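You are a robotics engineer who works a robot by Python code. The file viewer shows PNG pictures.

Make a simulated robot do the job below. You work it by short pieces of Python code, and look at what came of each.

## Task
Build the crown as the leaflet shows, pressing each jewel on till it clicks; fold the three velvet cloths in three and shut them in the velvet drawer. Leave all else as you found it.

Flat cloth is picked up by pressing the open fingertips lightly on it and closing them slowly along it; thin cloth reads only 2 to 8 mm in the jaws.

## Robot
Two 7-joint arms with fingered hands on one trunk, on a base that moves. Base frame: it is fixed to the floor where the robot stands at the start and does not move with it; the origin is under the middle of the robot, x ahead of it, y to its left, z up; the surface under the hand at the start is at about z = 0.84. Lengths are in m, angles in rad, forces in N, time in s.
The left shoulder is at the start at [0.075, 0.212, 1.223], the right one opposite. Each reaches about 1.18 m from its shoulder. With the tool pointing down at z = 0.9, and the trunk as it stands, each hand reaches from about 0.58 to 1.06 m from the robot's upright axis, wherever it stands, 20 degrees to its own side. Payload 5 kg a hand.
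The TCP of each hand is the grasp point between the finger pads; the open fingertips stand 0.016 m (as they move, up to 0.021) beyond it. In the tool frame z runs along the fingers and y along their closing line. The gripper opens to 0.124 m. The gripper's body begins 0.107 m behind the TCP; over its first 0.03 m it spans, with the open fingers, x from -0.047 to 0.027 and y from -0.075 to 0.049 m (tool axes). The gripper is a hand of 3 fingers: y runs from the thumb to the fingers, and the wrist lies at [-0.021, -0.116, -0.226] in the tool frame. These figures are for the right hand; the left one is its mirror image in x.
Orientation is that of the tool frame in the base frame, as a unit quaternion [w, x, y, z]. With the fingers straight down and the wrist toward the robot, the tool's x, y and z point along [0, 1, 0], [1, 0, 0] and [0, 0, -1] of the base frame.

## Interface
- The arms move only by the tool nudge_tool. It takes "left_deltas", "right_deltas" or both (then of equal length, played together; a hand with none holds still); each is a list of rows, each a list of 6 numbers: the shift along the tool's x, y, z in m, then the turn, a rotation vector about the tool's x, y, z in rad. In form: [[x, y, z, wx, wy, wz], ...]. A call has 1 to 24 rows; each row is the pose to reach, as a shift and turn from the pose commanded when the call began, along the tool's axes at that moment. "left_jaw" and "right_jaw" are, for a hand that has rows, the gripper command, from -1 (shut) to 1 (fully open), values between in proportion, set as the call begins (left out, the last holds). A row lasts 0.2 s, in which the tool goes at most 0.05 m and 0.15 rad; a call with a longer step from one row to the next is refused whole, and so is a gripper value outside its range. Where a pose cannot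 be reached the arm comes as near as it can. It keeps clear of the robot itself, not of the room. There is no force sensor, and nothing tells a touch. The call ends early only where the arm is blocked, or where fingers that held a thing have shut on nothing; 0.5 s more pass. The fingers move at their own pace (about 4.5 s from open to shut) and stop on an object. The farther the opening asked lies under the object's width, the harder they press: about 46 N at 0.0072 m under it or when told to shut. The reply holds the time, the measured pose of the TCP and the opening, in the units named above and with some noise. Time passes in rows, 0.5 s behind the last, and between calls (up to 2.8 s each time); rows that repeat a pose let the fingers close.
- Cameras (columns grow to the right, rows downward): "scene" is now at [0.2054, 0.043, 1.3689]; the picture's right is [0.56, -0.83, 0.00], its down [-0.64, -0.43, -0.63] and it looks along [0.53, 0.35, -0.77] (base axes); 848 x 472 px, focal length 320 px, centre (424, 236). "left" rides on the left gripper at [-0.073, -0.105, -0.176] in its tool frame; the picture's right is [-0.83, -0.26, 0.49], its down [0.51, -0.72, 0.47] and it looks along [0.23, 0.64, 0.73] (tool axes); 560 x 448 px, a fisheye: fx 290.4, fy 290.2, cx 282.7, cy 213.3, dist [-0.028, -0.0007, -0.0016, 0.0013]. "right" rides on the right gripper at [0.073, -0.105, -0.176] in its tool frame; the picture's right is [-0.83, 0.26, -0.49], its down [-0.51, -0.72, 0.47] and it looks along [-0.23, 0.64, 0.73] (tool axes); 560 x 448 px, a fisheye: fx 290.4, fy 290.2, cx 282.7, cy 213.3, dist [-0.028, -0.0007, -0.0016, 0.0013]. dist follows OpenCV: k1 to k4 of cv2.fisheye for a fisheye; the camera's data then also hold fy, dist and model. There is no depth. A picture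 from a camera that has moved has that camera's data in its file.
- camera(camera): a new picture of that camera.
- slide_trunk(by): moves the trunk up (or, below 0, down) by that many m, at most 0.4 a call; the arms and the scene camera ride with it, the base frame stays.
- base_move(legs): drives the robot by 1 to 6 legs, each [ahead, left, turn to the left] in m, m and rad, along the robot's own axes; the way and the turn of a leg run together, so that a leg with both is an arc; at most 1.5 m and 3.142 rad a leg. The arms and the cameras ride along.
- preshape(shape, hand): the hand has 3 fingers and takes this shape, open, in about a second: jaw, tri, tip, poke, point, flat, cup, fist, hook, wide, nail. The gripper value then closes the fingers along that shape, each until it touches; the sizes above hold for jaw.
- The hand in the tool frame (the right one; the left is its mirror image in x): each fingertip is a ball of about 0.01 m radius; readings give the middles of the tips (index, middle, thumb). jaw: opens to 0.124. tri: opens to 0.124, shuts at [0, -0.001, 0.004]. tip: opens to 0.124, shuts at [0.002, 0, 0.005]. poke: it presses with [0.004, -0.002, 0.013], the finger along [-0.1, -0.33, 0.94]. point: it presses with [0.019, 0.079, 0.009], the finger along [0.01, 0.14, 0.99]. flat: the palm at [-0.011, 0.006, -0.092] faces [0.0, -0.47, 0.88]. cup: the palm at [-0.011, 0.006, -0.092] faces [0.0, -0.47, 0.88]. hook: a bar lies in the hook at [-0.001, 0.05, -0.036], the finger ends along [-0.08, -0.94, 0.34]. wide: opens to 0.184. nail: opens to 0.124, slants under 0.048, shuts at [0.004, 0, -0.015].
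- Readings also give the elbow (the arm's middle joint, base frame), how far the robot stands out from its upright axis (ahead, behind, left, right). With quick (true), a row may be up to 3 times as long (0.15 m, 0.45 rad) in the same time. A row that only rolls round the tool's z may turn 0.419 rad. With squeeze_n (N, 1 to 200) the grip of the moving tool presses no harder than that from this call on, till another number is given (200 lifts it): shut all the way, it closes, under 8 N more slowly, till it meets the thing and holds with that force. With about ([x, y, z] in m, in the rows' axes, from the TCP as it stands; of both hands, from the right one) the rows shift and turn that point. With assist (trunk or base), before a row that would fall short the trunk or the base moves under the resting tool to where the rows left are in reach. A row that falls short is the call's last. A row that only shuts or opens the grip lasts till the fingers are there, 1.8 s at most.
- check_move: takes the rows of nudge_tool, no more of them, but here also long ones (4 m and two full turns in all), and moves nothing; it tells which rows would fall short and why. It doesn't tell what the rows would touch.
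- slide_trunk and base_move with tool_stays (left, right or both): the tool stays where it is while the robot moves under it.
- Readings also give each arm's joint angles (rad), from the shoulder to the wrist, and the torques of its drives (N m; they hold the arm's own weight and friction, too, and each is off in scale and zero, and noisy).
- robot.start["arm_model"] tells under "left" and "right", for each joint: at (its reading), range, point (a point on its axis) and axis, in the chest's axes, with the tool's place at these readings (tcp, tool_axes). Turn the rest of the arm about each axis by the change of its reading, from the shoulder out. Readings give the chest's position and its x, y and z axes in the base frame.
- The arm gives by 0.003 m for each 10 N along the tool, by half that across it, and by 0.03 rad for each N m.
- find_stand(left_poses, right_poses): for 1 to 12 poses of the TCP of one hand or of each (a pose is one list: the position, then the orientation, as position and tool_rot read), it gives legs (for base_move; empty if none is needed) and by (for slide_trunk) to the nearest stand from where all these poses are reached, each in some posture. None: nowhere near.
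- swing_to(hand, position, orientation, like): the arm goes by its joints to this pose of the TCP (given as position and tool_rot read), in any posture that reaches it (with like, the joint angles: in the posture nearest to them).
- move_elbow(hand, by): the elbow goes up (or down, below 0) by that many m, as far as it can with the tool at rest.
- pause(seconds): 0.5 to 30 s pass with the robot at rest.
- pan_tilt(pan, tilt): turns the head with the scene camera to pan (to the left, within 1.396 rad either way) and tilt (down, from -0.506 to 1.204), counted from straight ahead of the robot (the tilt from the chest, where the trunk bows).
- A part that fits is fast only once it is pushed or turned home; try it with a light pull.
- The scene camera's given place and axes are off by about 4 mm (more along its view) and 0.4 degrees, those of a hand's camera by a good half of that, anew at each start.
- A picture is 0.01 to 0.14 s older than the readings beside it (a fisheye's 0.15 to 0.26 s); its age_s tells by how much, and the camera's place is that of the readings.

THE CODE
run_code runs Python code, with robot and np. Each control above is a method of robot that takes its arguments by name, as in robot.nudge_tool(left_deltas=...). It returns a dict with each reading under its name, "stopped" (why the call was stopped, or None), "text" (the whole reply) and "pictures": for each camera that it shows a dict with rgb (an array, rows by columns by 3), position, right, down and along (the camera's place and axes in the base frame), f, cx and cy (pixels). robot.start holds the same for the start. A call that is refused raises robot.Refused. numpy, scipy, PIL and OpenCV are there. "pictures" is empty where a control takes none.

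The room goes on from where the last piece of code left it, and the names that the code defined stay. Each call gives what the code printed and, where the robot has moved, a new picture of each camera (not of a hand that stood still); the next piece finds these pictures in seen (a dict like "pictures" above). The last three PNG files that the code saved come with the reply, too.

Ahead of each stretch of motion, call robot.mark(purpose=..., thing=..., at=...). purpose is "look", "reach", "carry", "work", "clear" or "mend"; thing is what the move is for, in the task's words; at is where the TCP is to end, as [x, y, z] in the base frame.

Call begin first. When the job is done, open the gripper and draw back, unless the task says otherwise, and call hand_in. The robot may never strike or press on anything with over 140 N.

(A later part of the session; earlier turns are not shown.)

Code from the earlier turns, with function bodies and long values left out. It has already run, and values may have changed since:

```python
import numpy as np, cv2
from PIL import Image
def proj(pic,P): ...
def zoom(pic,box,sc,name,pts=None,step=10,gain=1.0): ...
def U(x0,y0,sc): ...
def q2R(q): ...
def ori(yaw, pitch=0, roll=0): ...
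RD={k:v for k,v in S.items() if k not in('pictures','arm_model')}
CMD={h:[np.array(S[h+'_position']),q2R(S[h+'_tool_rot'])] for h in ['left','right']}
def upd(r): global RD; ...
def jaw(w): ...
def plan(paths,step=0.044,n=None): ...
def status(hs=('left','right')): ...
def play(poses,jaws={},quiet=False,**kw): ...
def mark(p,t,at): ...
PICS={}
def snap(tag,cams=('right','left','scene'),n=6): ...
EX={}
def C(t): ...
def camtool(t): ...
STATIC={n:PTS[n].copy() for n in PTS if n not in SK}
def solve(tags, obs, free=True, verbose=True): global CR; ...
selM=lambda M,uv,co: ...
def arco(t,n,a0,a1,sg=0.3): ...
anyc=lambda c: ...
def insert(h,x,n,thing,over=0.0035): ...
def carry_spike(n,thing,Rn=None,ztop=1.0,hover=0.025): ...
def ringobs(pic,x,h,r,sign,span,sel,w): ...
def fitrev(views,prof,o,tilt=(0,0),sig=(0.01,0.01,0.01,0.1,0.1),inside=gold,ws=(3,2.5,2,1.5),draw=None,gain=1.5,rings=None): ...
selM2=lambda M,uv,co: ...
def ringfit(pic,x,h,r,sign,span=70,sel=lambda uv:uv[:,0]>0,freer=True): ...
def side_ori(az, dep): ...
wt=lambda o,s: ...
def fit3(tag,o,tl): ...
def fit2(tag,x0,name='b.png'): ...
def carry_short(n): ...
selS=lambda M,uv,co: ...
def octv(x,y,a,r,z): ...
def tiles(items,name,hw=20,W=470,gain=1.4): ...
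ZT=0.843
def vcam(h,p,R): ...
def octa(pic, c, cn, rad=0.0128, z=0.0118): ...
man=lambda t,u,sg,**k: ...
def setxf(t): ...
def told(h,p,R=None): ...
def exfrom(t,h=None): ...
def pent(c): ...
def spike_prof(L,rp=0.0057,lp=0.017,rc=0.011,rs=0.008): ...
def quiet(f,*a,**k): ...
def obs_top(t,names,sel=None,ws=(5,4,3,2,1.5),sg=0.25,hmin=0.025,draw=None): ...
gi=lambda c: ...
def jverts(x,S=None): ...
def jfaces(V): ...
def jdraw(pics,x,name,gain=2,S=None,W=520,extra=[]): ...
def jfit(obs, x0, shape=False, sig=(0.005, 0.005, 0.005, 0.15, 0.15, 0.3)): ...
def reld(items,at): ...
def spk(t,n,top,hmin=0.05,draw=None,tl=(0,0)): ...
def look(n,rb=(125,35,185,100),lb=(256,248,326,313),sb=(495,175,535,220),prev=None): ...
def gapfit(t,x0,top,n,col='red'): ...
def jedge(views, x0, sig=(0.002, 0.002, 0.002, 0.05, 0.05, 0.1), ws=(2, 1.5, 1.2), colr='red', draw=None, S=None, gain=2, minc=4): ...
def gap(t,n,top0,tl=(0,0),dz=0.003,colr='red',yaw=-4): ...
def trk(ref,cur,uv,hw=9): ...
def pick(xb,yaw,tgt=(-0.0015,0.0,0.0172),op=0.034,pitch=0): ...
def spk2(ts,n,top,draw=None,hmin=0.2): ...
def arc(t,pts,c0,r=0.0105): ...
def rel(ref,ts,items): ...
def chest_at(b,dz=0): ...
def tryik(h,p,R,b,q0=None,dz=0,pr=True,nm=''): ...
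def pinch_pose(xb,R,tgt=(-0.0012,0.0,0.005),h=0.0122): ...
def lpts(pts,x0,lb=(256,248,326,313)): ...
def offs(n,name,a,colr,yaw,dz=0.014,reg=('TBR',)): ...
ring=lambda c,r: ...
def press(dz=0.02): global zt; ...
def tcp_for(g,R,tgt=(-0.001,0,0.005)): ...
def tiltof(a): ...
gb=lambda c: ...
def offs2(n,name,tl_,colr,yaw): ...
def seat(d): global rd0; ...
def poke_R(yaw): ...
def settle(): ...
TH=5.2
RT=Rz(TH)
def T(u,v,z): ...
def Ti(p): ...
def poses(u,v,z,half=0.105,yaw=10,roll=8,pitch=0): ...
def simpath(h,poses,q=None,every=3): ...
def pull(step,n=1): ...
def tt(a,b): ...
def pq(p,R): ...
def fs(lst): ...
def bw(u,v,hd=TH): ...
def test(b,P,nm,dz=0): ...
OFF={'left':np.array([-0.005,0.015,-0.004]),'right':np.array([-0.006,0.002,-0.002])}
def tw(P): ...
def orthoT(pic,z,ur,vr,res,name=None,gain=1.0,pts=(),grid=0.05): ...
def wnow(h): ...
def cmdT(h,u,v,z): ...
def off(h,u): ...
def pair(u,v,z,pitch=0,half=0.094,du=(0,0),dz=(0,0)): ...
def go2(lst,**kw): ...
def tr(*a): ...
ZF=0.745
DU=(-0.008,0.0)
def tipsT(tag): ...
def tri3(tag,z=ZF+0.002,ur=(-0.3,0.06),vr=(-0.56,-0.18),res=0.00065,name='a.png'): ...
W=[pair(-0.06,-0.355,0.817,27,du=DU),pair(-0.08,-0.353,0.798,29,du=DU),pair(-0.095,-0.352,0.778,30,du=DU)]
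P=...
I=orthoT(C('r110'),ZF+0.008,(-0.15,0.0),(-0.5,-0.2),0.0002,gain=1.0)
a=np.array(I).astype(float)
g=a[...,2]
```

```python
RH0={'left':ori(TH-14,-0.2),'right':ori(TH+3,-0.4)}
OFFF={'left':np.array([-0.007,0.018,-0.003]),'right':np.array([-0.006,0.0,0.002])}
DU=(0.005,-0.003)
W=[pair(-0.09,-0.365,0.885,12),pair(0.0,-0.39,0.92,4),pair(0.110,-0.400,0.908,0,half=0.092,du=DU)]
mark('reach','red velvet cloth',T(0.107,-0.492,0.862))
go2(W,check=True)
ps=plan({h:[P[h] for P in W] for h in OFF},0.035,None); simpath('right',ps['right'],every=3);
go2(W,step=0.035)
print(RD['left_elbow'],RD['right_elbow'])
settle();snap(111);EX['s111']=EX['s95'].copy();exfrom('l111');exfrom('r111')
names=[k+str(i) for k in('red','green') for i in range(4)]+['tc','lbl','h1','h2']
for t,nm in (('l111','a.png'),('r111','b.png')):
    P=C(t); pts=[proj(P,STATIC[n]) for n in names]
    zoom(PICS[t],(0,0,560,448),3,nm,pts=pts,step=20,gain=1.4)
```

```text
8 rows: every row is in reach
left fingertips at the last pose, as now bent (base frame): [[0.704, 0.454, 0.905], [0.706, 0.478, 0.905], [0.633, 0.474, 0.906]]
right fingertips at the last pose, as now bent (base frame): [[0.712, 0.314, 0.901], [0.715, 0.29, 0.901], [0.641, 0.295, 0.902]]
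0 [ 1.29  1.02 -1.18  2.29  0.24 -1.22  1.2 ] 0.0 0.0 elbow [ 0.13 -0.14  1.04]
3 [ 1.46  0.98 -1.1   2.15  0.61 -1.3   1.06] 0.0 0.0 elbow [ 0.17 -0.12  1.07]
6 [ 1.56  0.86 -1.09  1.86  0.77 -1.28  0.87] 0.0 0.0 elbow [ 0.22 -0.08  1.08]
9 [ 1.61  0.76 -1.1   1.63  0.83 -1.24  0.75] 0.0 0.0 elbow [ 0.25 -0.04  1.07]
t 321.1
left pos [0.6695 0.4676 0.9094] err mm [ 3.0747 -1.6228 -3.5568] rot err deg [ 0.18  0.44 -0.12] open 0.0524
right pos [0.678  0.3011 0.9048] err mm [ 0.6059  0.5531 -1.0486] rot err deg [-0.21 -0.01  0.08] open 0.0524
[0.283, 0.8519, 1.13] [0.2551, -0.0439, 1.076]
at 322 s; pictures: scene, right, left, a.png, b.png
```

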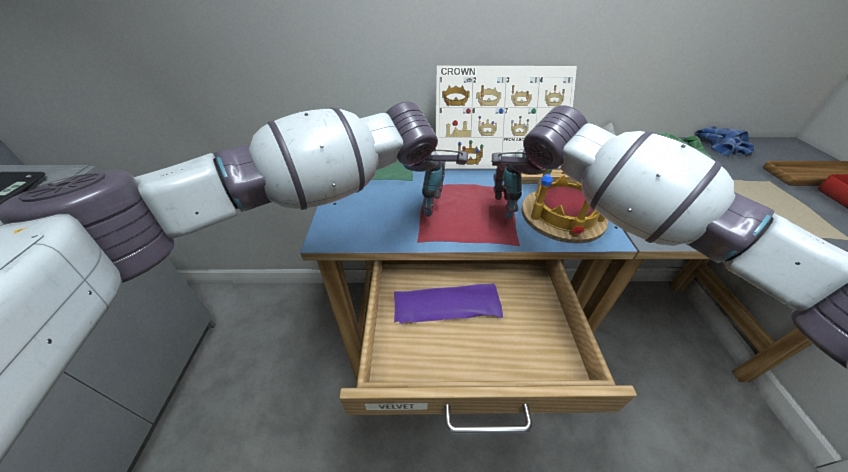

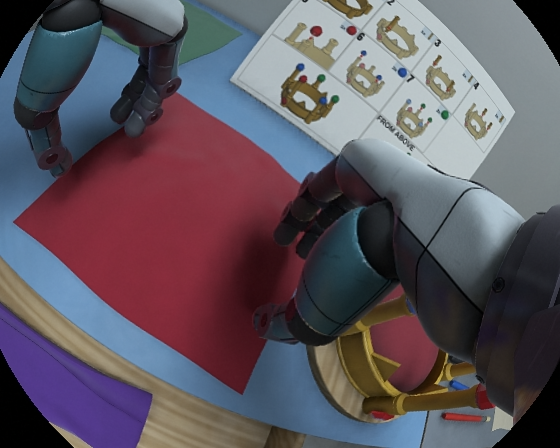

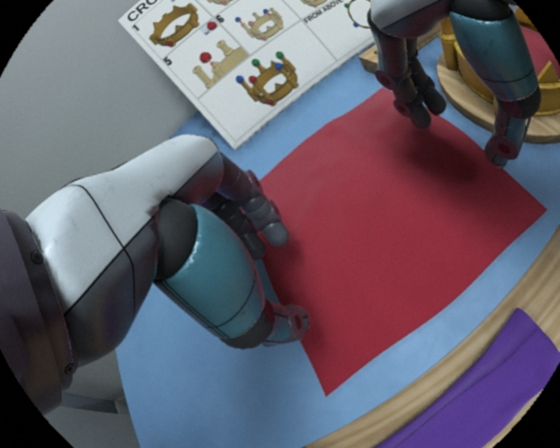

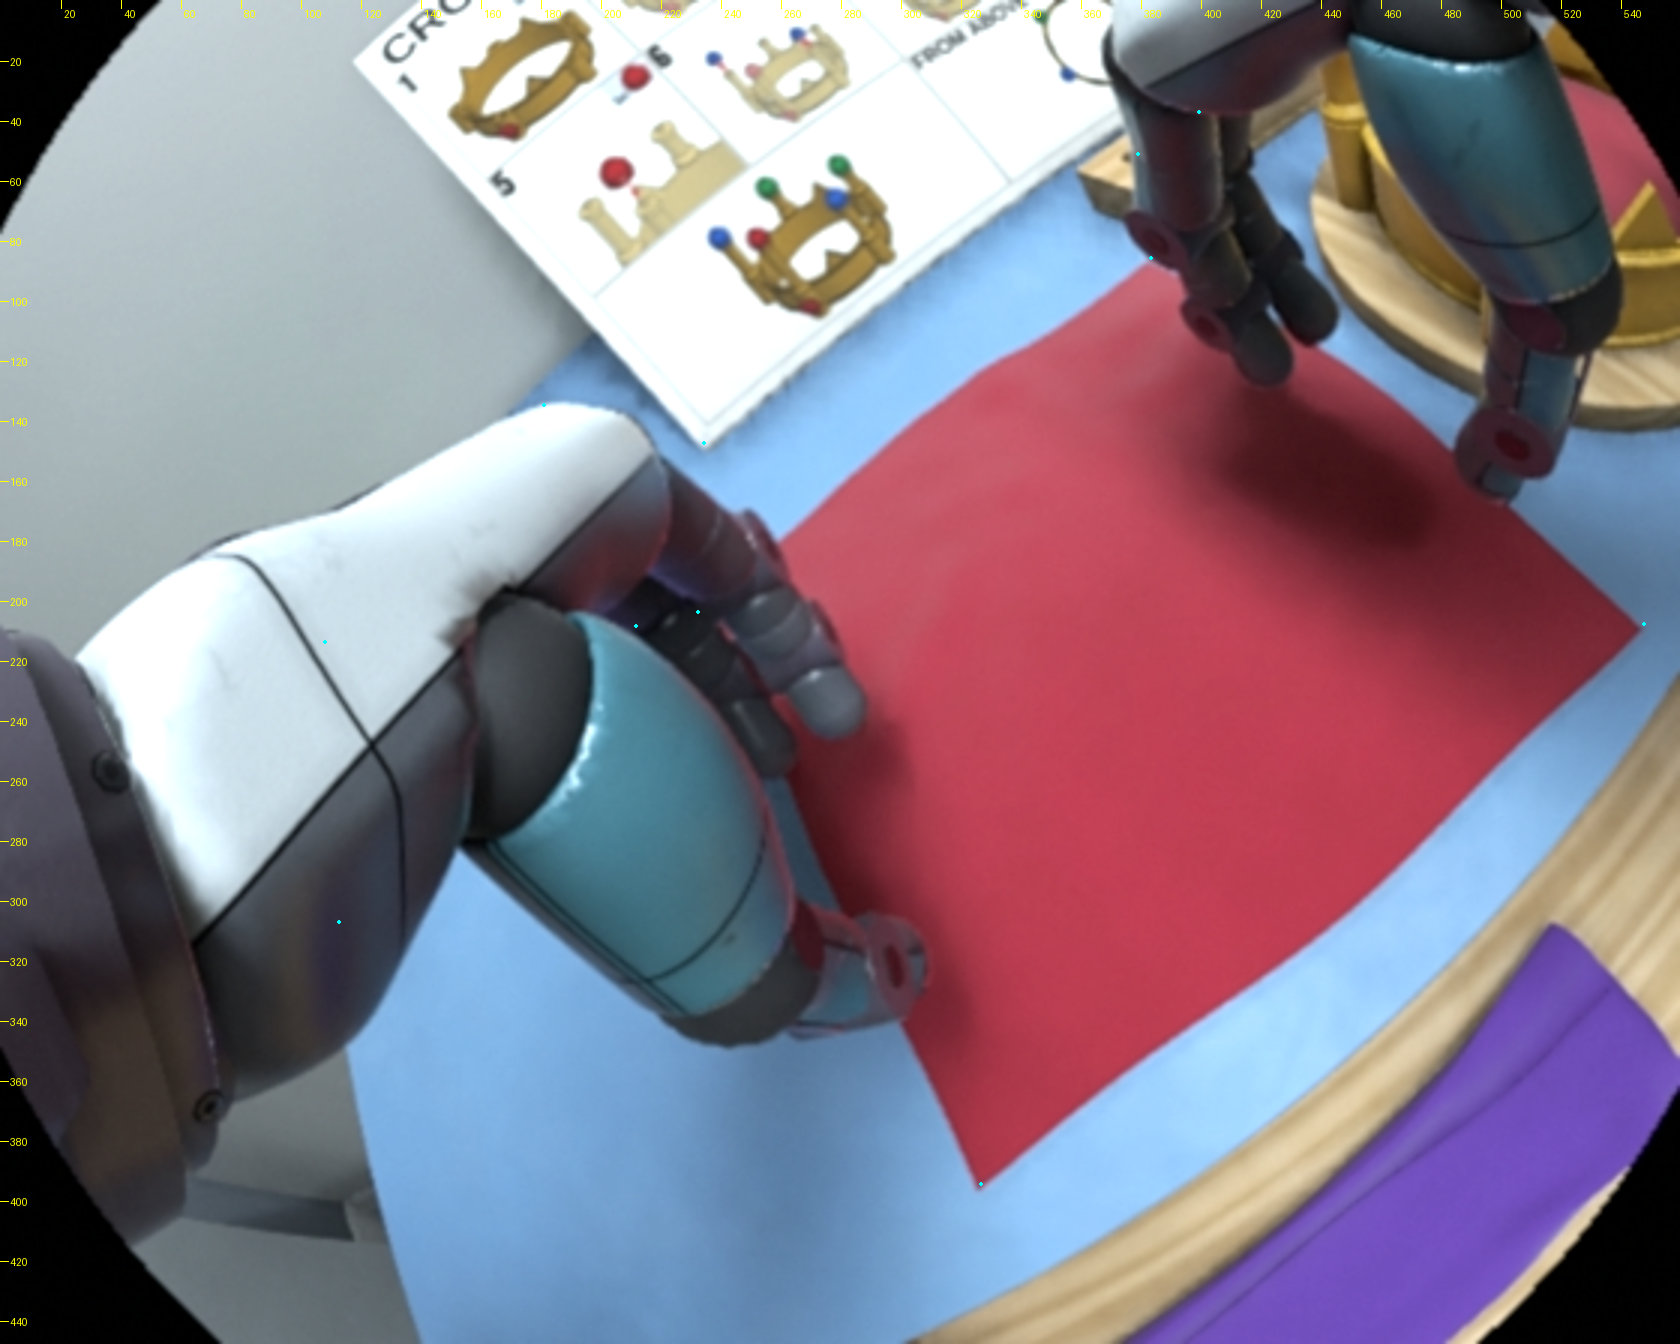

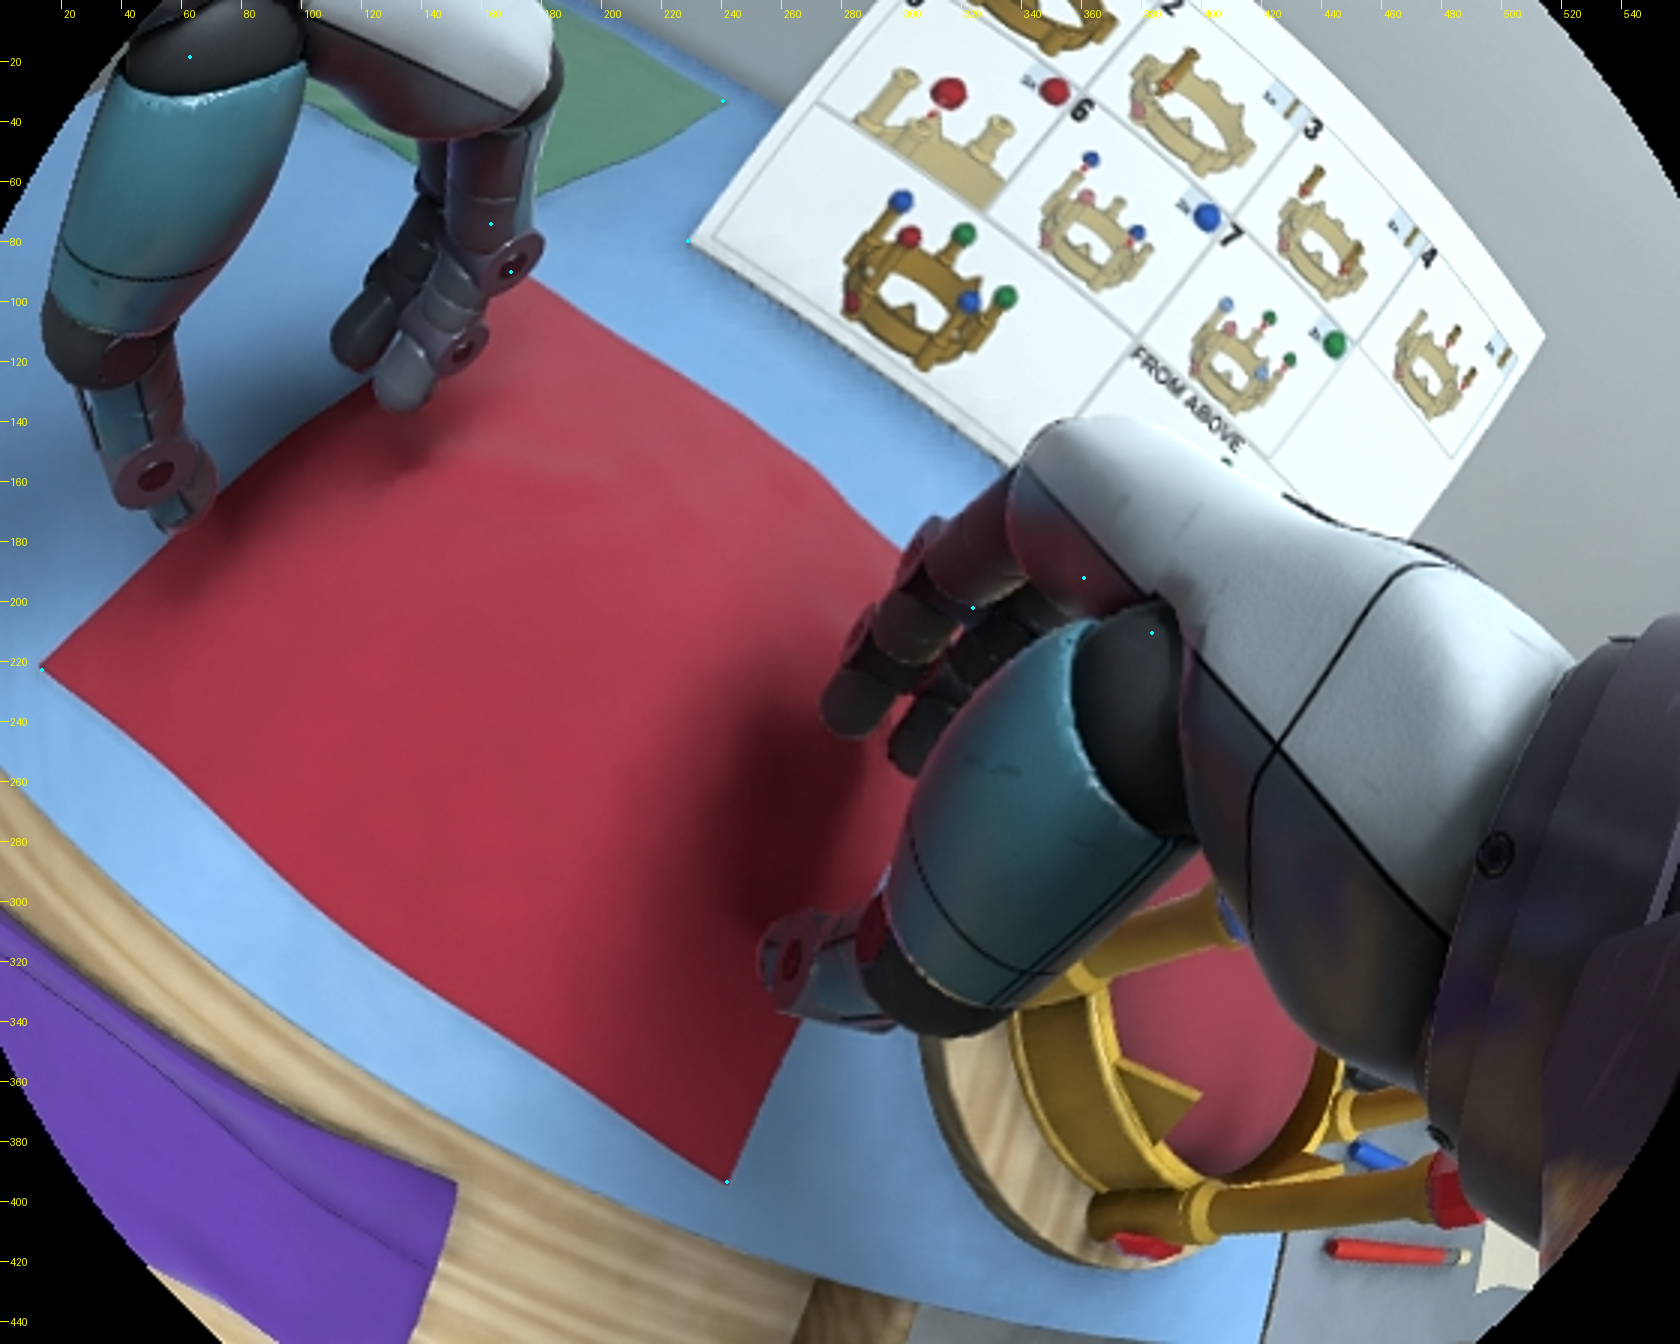

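```python
u=U(0,0,3)
obs=man('l111',u,0.8,red0=(1642,628),red1=(977,1191),red3=(1151,259),lbl=(704,450))
obs+=man('r111',u,0.8,red0=(728,1184),red1=(38,666),green3=(727,101),lbl=(689,242))
solve(['r111','l111'],obs,free=False)
for t,h in (('r111','right'),('l111','left')):
    pw,Rw=camtool(t); OFF[h]=pw-np.array(RD[h+'_position']); print(h,'world',Ti(pw).round(4),'world-told',OFF[h].round(4),'z axis',(RT.T@Rw[:,2]).round(3),'told z',(RT.T@q2R(RD[h+'_tool_rot'])[:,2]).round(3))
tri3(111,z=ZT+0.002,ur=(-0.02,0.3),vr=(-0.6,-0.24))
pw,Rw=camtool('r111')
for nm,p in (('L',(0.683,0.215,0.97)),('BL',(0.78,0.186,0.946)),('F',(0.627,0.13,0.993))): print(nm,(Rw.T@(np.array(p)-pw+[0,0,0.047])).round(3))
zoom(s111,(470,90,640,260),6,'b.png',gain=1.2)
```

```text
crown moved [0. 0. 0.] ex {'r111': [-1.8, -1.1, -0.2, -4.5, 2.6, 3.6], 'l111': [1.5, 12.0, -5.2, -1.8, 7.2, 29.4]}
res [('l111', 'red0', [0.7, 0.2]), ('l111', 'red3', [-0.6, 0.6]), ('r111', 'red1', [0.5, 0.0]), ('r111', 'green3', [-0.7, 0.0]), ('r111', 'lbl', [0.3, -0.5])]
right world [ 0.1106 -0.4931  0.9047] world-told [-0.0021 -0.0015 -0.0002] z axis [-0.007 -0.008 -1.   ] told z [-0.004 -0.004 -1.   ]
left world [ 0.1194 -0.31    0.9034] world-told [-0.0016  0.0149 -0.0061] z axis [-0.014  0.001 -1.   ] told z [-0.007  0.003 -1.   ]
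[[0.145, -0.482, 0.898], [0.147, -0.508, 0.9], [0.074, -0.496, 0.901], [0.153, -0.325, 0.898], [0.158, -0.302, 0.898], [0.083, -0.302, 0.9]]
L [-0.085 -0.006 -0.112]
BL [-0.128  0.086 -0.088]
F [-0.161 -0.074 -0.133]
at 322 s; pictures: a.png, b.png
```

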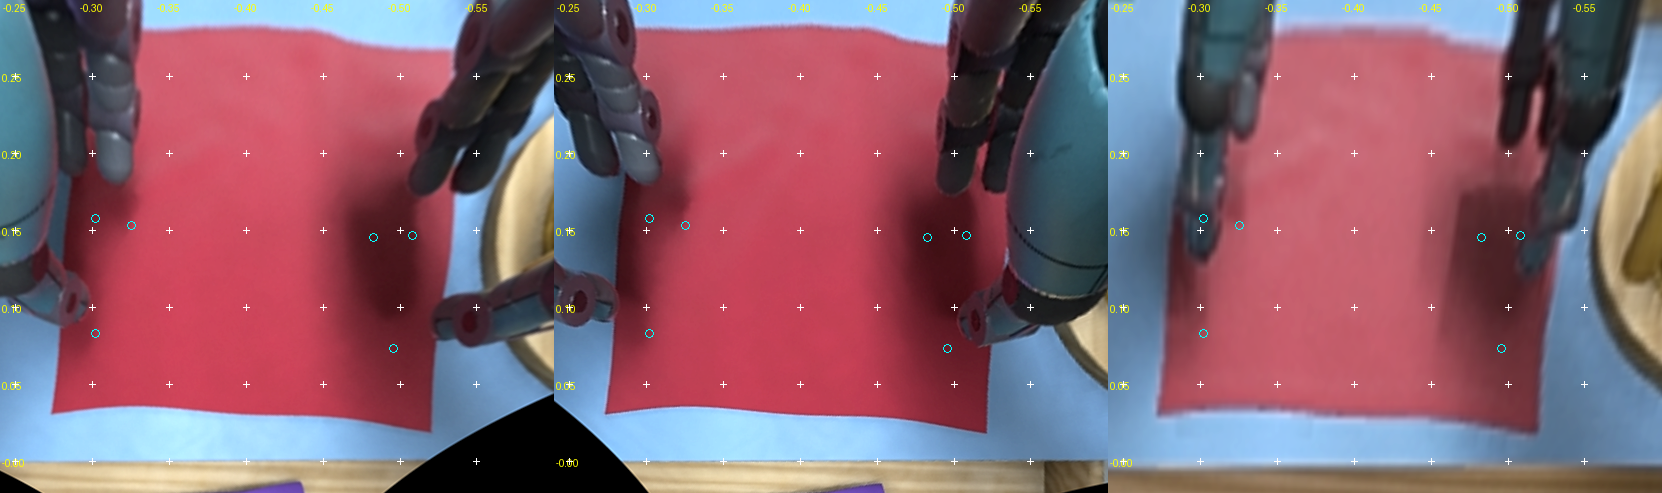

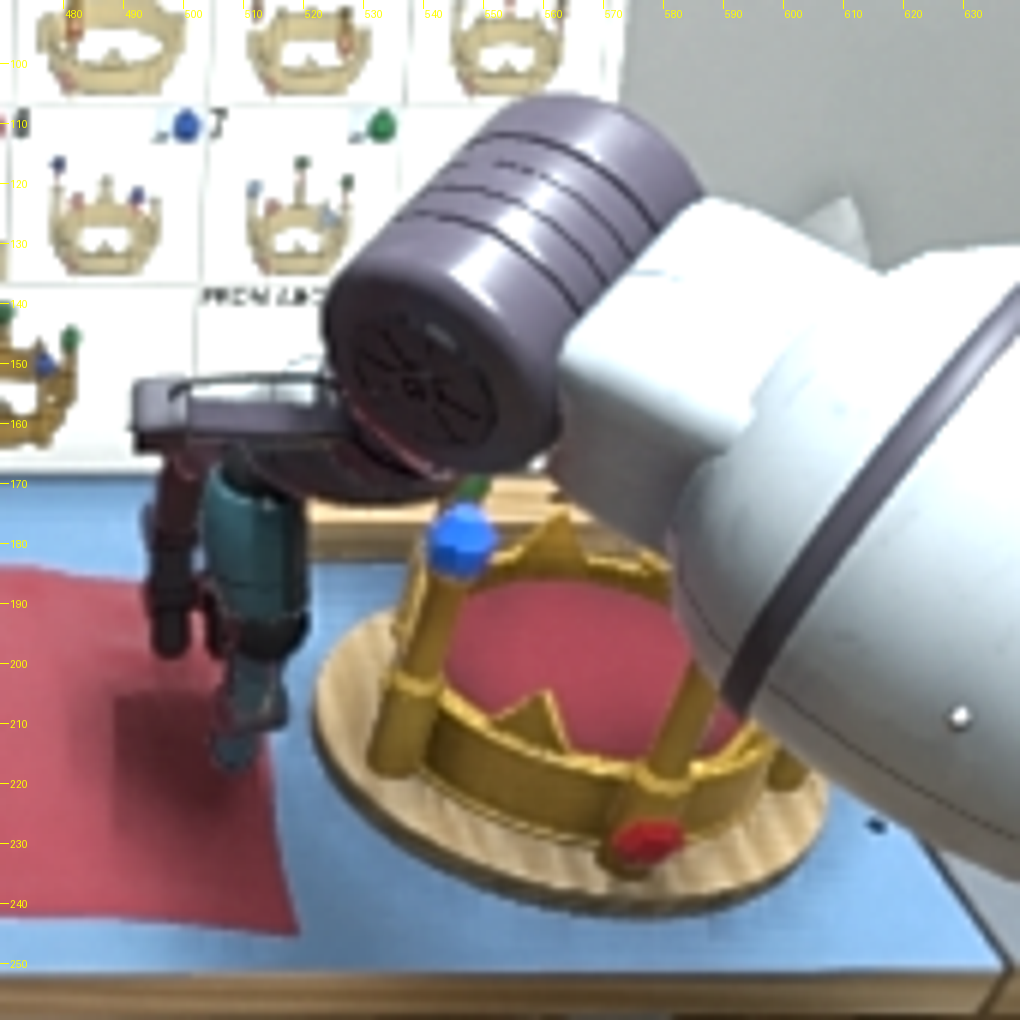

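```python
RH0['right']=ori(TH+3,-0.2)
pl=CMD['left'][0].copy();pr=CMD['right'][0].copy()-0.001*RT[:,1]-0.001*RT[:,0]
def zz(p,z): q=p.copy();q[2]=z;return q
zl=[0.897,0.884,0.876,0.871,0.867];zr=[0.890,0.876,0.868,0.863,0.8585]
play({'left':[(zz(pl,z),RH0['left']) for z in zl],'right':[(zz(pr,z),RH0['right']) for z in zr]})
print(RD['left_fingertips'],RD['right_fingertips'])
lag={h:RD[h+'_position'][2]-CMD[h][0][2] for h in OFF};print(lag)
if 0.0005<lag['left']<0.007 and 0.002<lag['right']<0.008:
    mark('work','red velvet cloth',T(0.11,-0.494,0.862))
    play({h:[tuple(CMD[h])]*5 for h in OFF},{'left':-1,'right':-1},squeeze_n=7)
    print(RD['left_fingertips'],RD['right_fingertips'])
snap(112);EX['s112']=EX['s95'].copy();EX['l112']=EX['l111'].copy();EX['r112']=EX['r111'].copy()
tri3(112,z=ZT+0.002,ur=(-0.02,0.3),vr=(-0.6,-0.24))
```

```text
t 323.0
left pos [0.6693 0.4672 0.8671] err mm [ 2.8747 -2.0228  0.1   ] rot err deg [-0.03 -0.2   0.04] open 0.0528
right pos [0.6769 0.2993 0.8616] err mm [ 0.4111 -0.1604  3.1   ] rot err deg [-0.12 -0.37 -0.01] open 0.0528
[[-0.0077, 0.0365, 0.0054], [0.0161, 0.0347, 0.0032], [0.0001, -0.0372, 0.0039]] [[0.0087, 0.0353, 0.0059], [-0.0167, 0.0354, 0.0046], [-0.0005, -0.0369, 0.004]]
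{'left': np.float64(9.999999999998899e-05), 'right': np.float64(0.0030999999999999917)}
[[0.144, -0.484, 0.855], [0.146, -0.509, 0.857], [0.073, -0.497, 0.857], [0.153, -0.326, 0.855], [0.156, -0.302, 0.858], [0.083, -0.302, 0.857]]
at 323 s; pictures: scene, right, left, a.png
```

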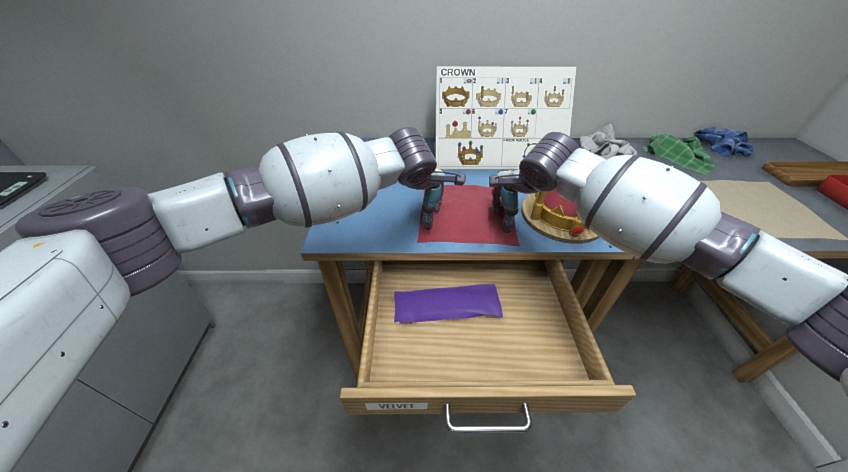

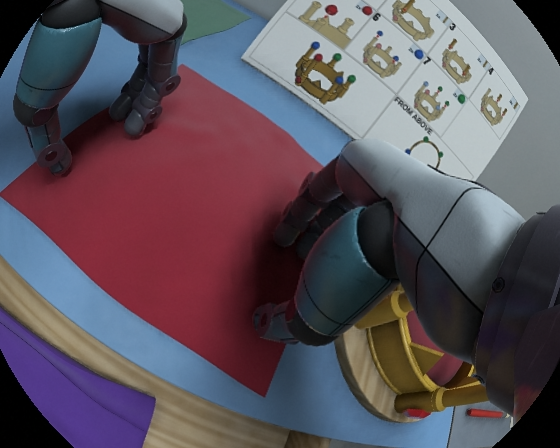

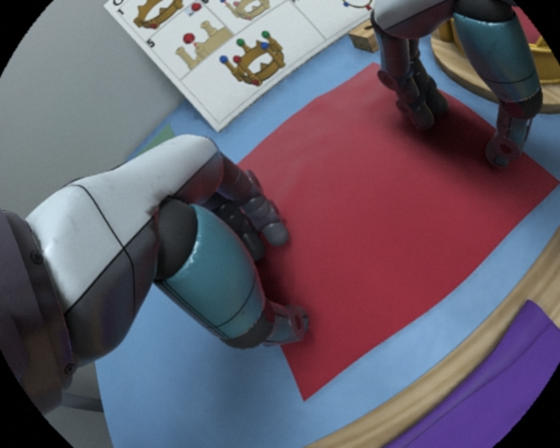

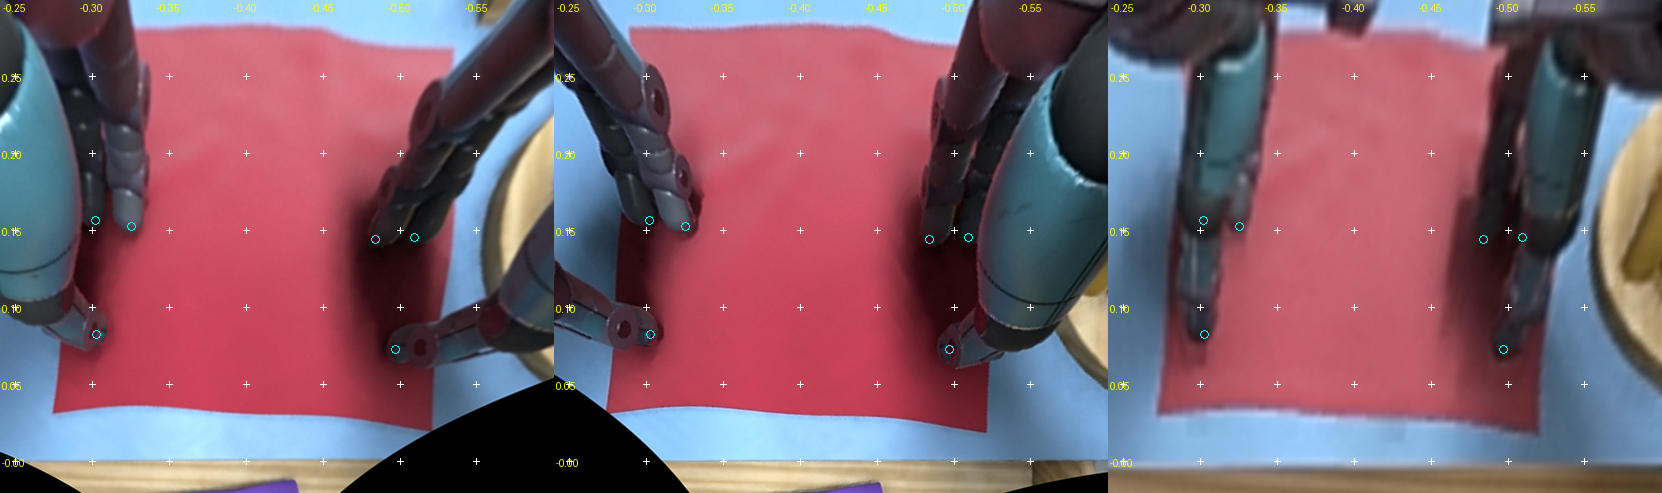

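```python
mark('work','red velvet cloth',T(0.11,-0.494,0.862))
play({'left':[(zz(pl,0.8645),RH0['left'])]*5,'right':[(zz(pr,0.8568),RH0['right'])]*5},{'left':-1,'right':-1},squeeze_n=7)
print(RD['left_fingertips'],RD['right_fingertips'])
snap(113);EX['s113']=EX['s95'].copy();EX['l113']=EX['l111'].copy();EX['r113']=EX['r111'].copy()
tri3(113,z=ZT+0.002,ur=(-0.02,0.3),vr=(-0.6,-0.24))
```

```text
t 324.5
left pos [0.67   0.4664 0.8678] err mm [ 3.5747 -2.8228  3.3   ] rot err deg [-0.28 -0.26 -0.12] open 0.0137
right pos [0.6768 0.3    0.8618] err mm [0.3111 0.5396 5.    ] rot err deg [ 0.12 -0.27  0.08] open 0.0239
[[-0.0077, 0.0158, 0.0052], [0.0152, 0.0166, 0.0049], [0.0005, -0.02, 0.0035]] [[0.0086, 0.0238, 0.0048], [-0.0152, 0.0166, 0.0051], [0.0004, -0.0233, 0.0028]]
[[0.133, -0.484, 0.857], [0.127, -0.508, 0.857], [0.086, -0.495, 0.859], [0.133, -0.322, 0.856], [0.139, -0.3, 0.857], [0.1, -0.306, 0.858]]
at 326 s; pictures: scene, right, left, a.png
```

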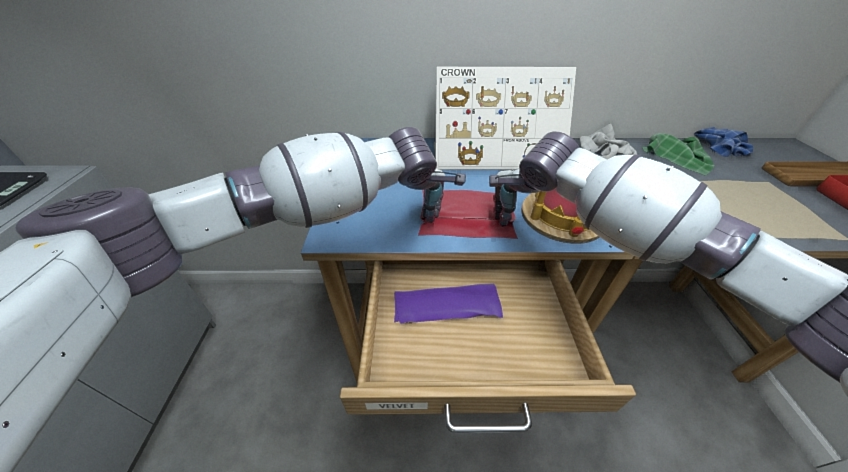

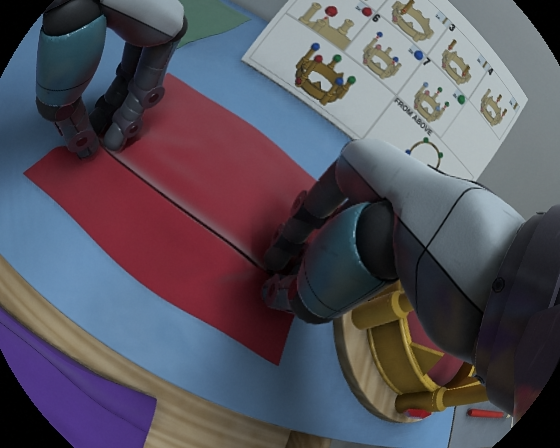

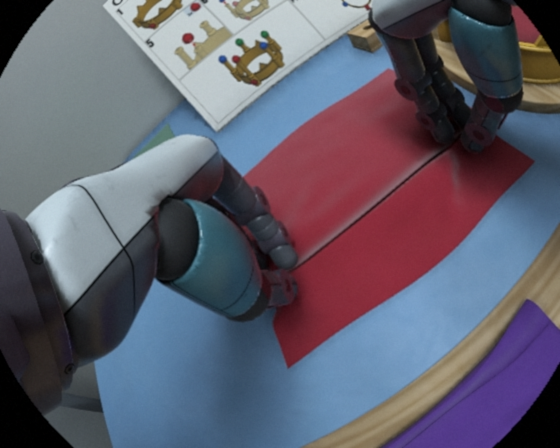

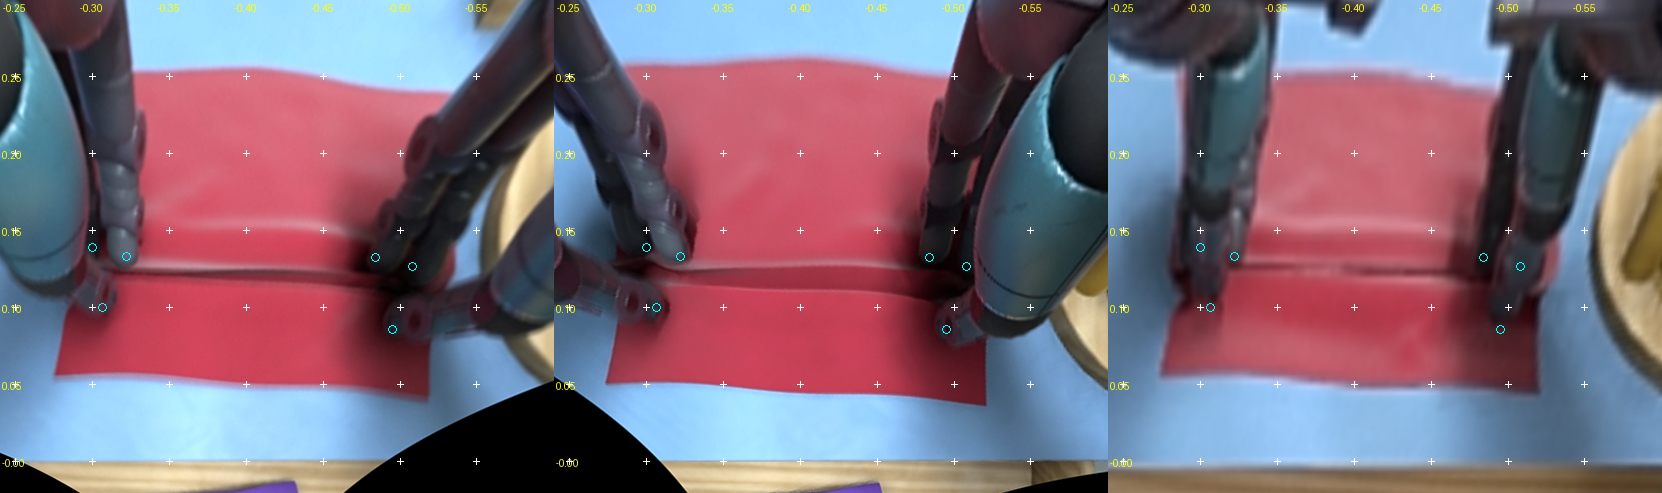

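```python
upd(robot.pause(seconds=1.0));status();print(RD['left_fingertips'],RD['right_fingertips'])
snap(114);EX['s114']=EX['s95'].copy();EX['l114']=EX['l111'].copy();EX['r114']=EX['r111'].copy()
tri3(114,z=ZT+0.002,ur=(-0.02,0.3),vr=(-0.6,-0.24))
zoom(l114,(250,60,560,380),4,'b.png',gain=1.6)
zoom(r114,(10,60,330,380),4,'c.png',gain=1.8)
```

```text
left pos [0.6687 0.4669 0.8667] err mm [ 2.2747 -2.3228  2.2   ] rot err deg [-0.09  0.05 -0.12] open 0.0
right pos [0.6766 0.3005 0.8626] err mm [0.1111 1.0396 5.8   ] rot err deg [-0.05 -0.28 -0.01] open 0.0
[[-0.009, 0.011, 0.0045], [0.0163, 0.0049, 0.0043], [-0.0002, -0.0081, 0.0031]] [[0.0099, 0.0059, 0.0056], [-0.0163, 0.0024, 0.0045], [0.0009, -0.0136, 0.0051]]
[[0.115, -0.483, 0.857], [0.113, -0.51, 0.858], [0.096, -0.493, 0.857], [0.127, -0.322, 0.856], [0.127, -0.296, 0.856], [0.11, -0.309, 0.858]]
at 327 s; pictures: scene, a.png, b.png, c.png
```

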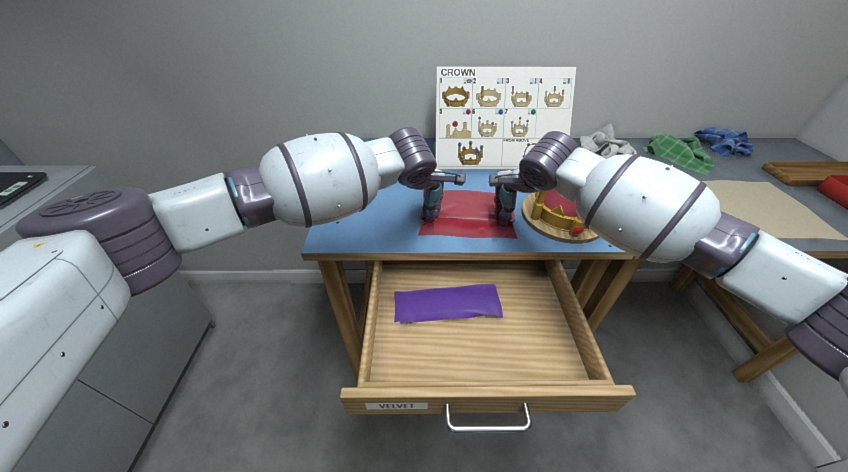

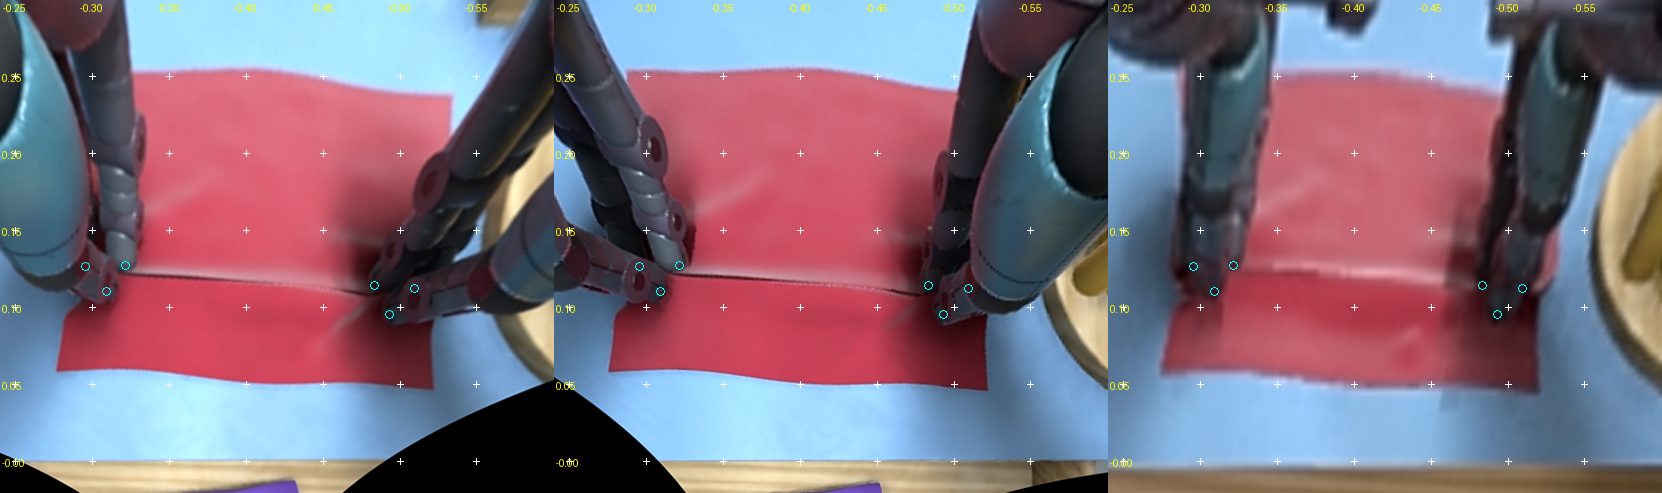

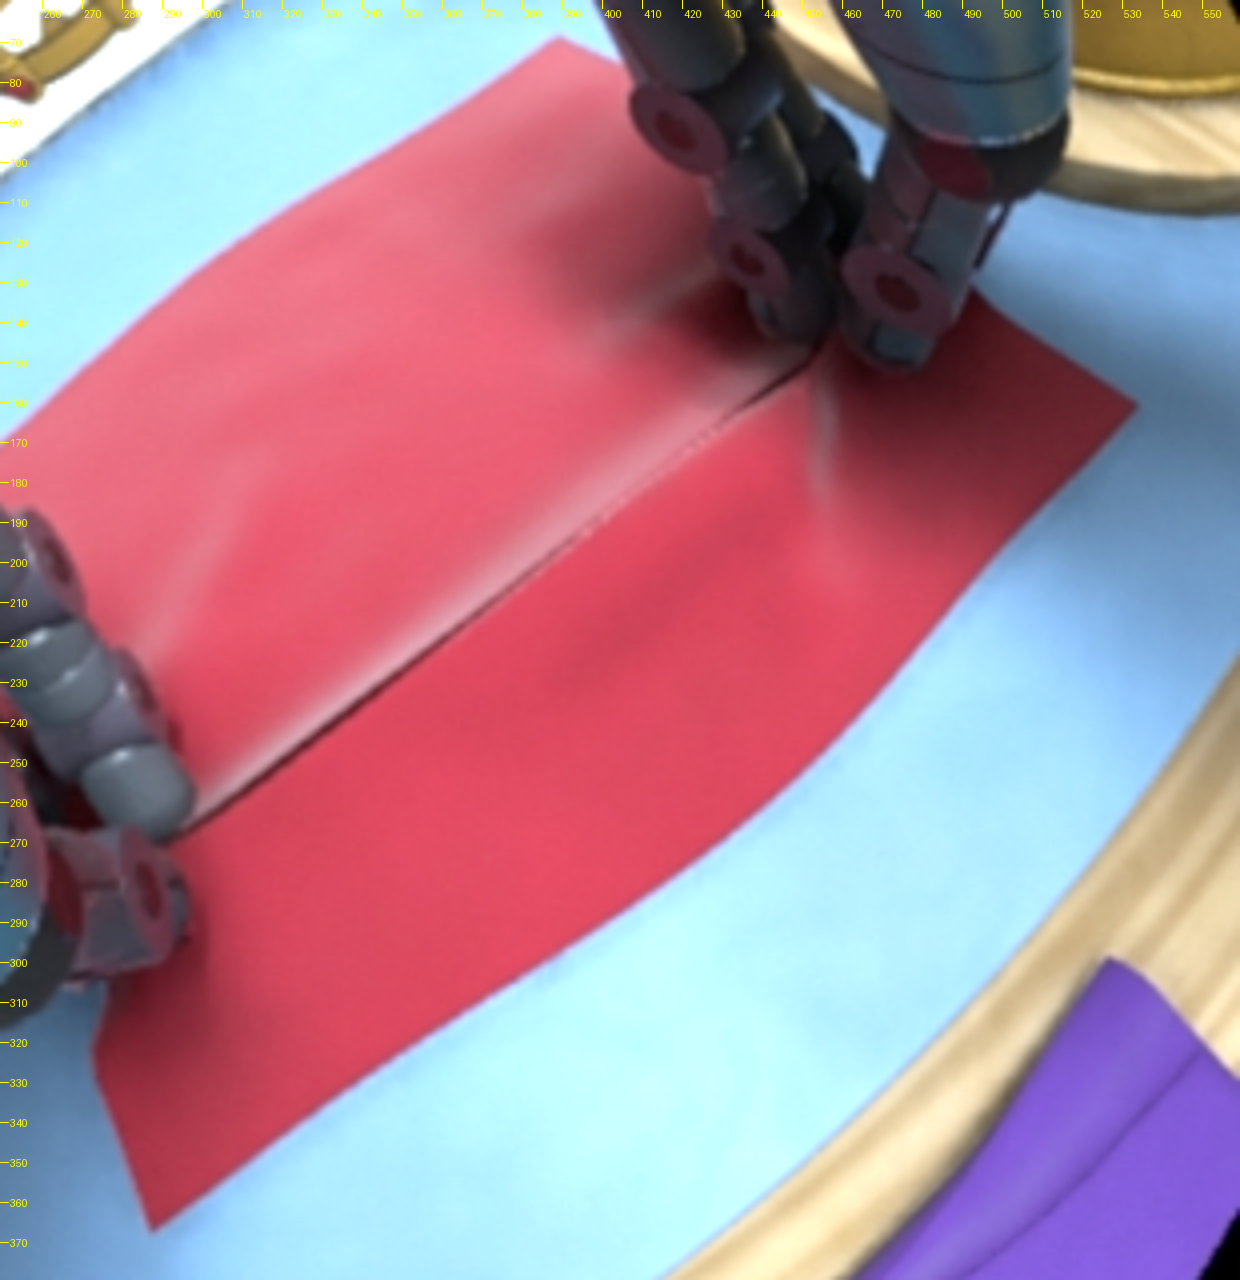

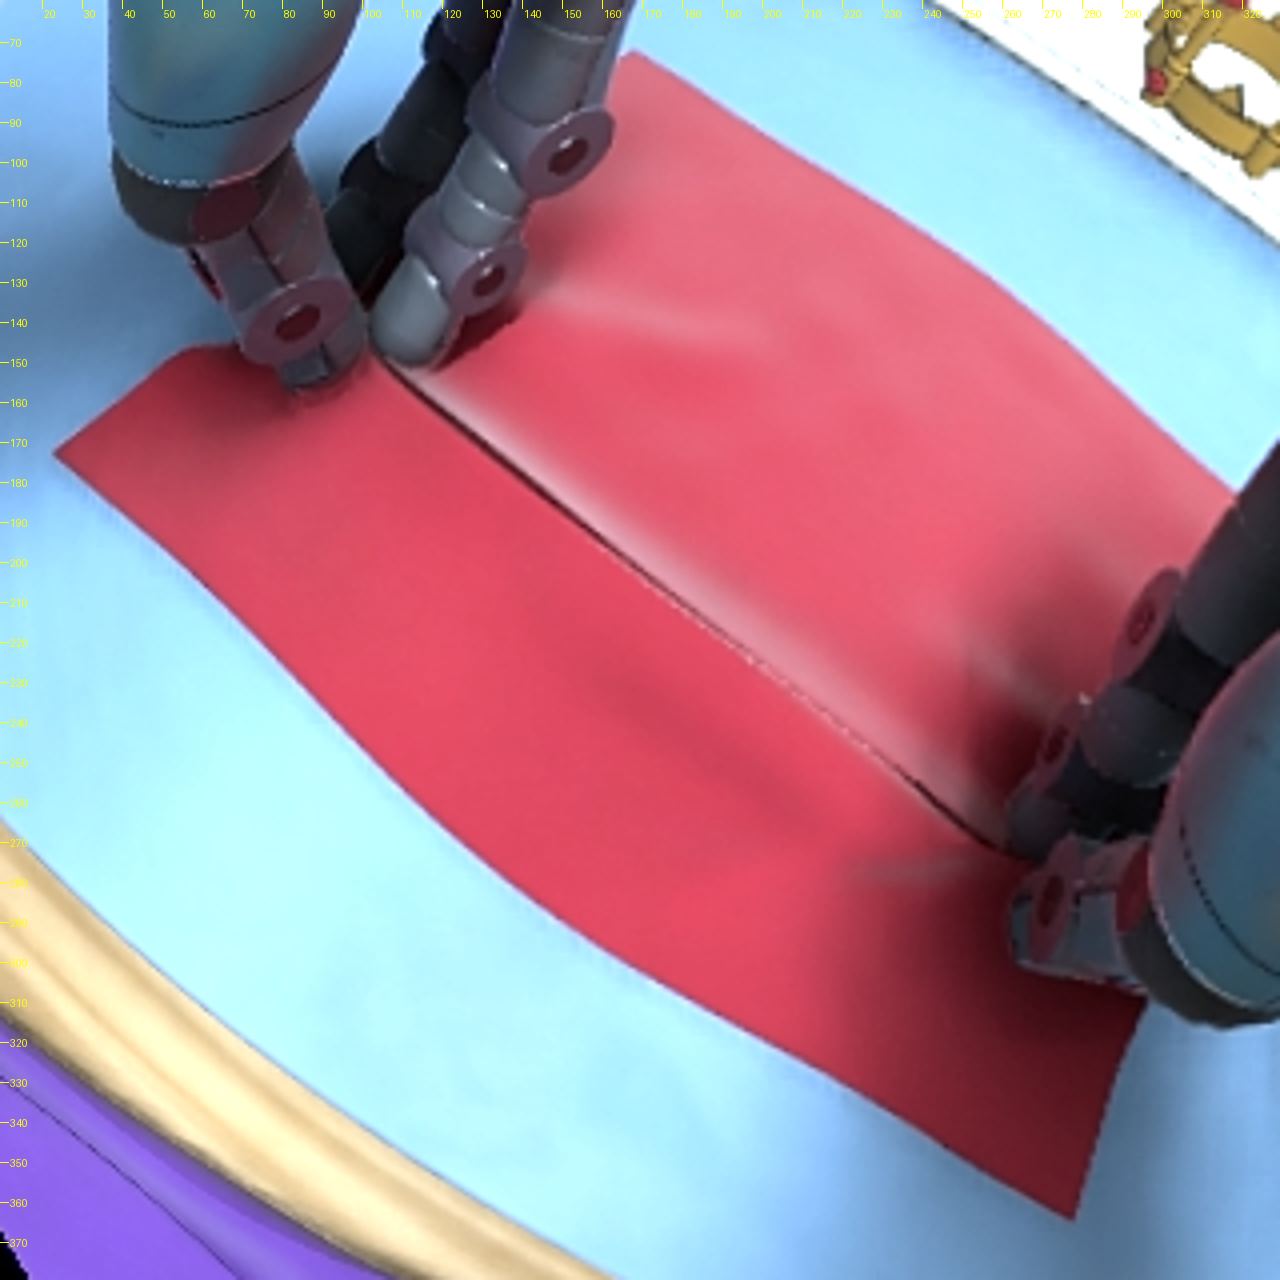

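```python
mark('carry','red velvet cloth',T(-0.115,-0.45,0.925))
zl=[0.867,0.873,0.883,0.895,0.908];zr=[0.859,0.866,0.876,0.888,0.901]
play({'left':[(zz(pl,z)-0.002*i*RT[:,0]+0.001*i*RT[:,1],RH0['left']) for i,z in enumerate(zl)],'right':[(zz(pr,z)+0.001*i*RT[:,1],RH0['right']) for i,z in enumerate(zr)]},squeeze_n=16)
settle();status();print(RD['left_fingertips'],RD['right_fingertips'])
snap(115);EX['s115']=EX['s95'].copy();EX['l115']=EX['l111'].copy();EX['r115']=EX['r111'].copy()
zoom(l115,(250,60,560,380),4,'b.png',gain=1.6)
zoom(r115,(10,60,330,380),4,'c.png',gain=1.8)
zoom(s115,(400,150,540,260),8,'a.png',gain=1.2)
```

```text
t 328.7
left pos [0.6607 0.4713 0.905 ] err mm [ 2.6043 -1.1813 -3.    ] rot err deg [0.16 0.11 0.04] open 0.0
right pos [0.676  0.3033 0.9014] err mm [-0.1263 -0.1439  0.4   ] rot err deg [-0.23  0.03  0.08] open 0.0
left pos [0.6609 0.4712 0.9049] err mm [ 2.8043 -1.2813 -3.1   ] rot err deg [0.08 0.2  0.04] open 0.0
right pos [0.6762 0.3031 0.9013] err mm [ 0.0737 -0.3439  0.3   ] rot err deg [-0.23  0.03  0.08] open 0.0
[[-0.009, 0.011, 0.0045], [0.016, 0.004, 0.0043], [-0.0013, -0.0068, 0.0026]] [[0.0094, 0.0073, 0.0063], [-0.0153, 0.0014, 0.0041], [0.0002, -0.0112, 0.0045]]
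at 329 s; pictures: scene, right, left, b.png, c.png, a.png
```

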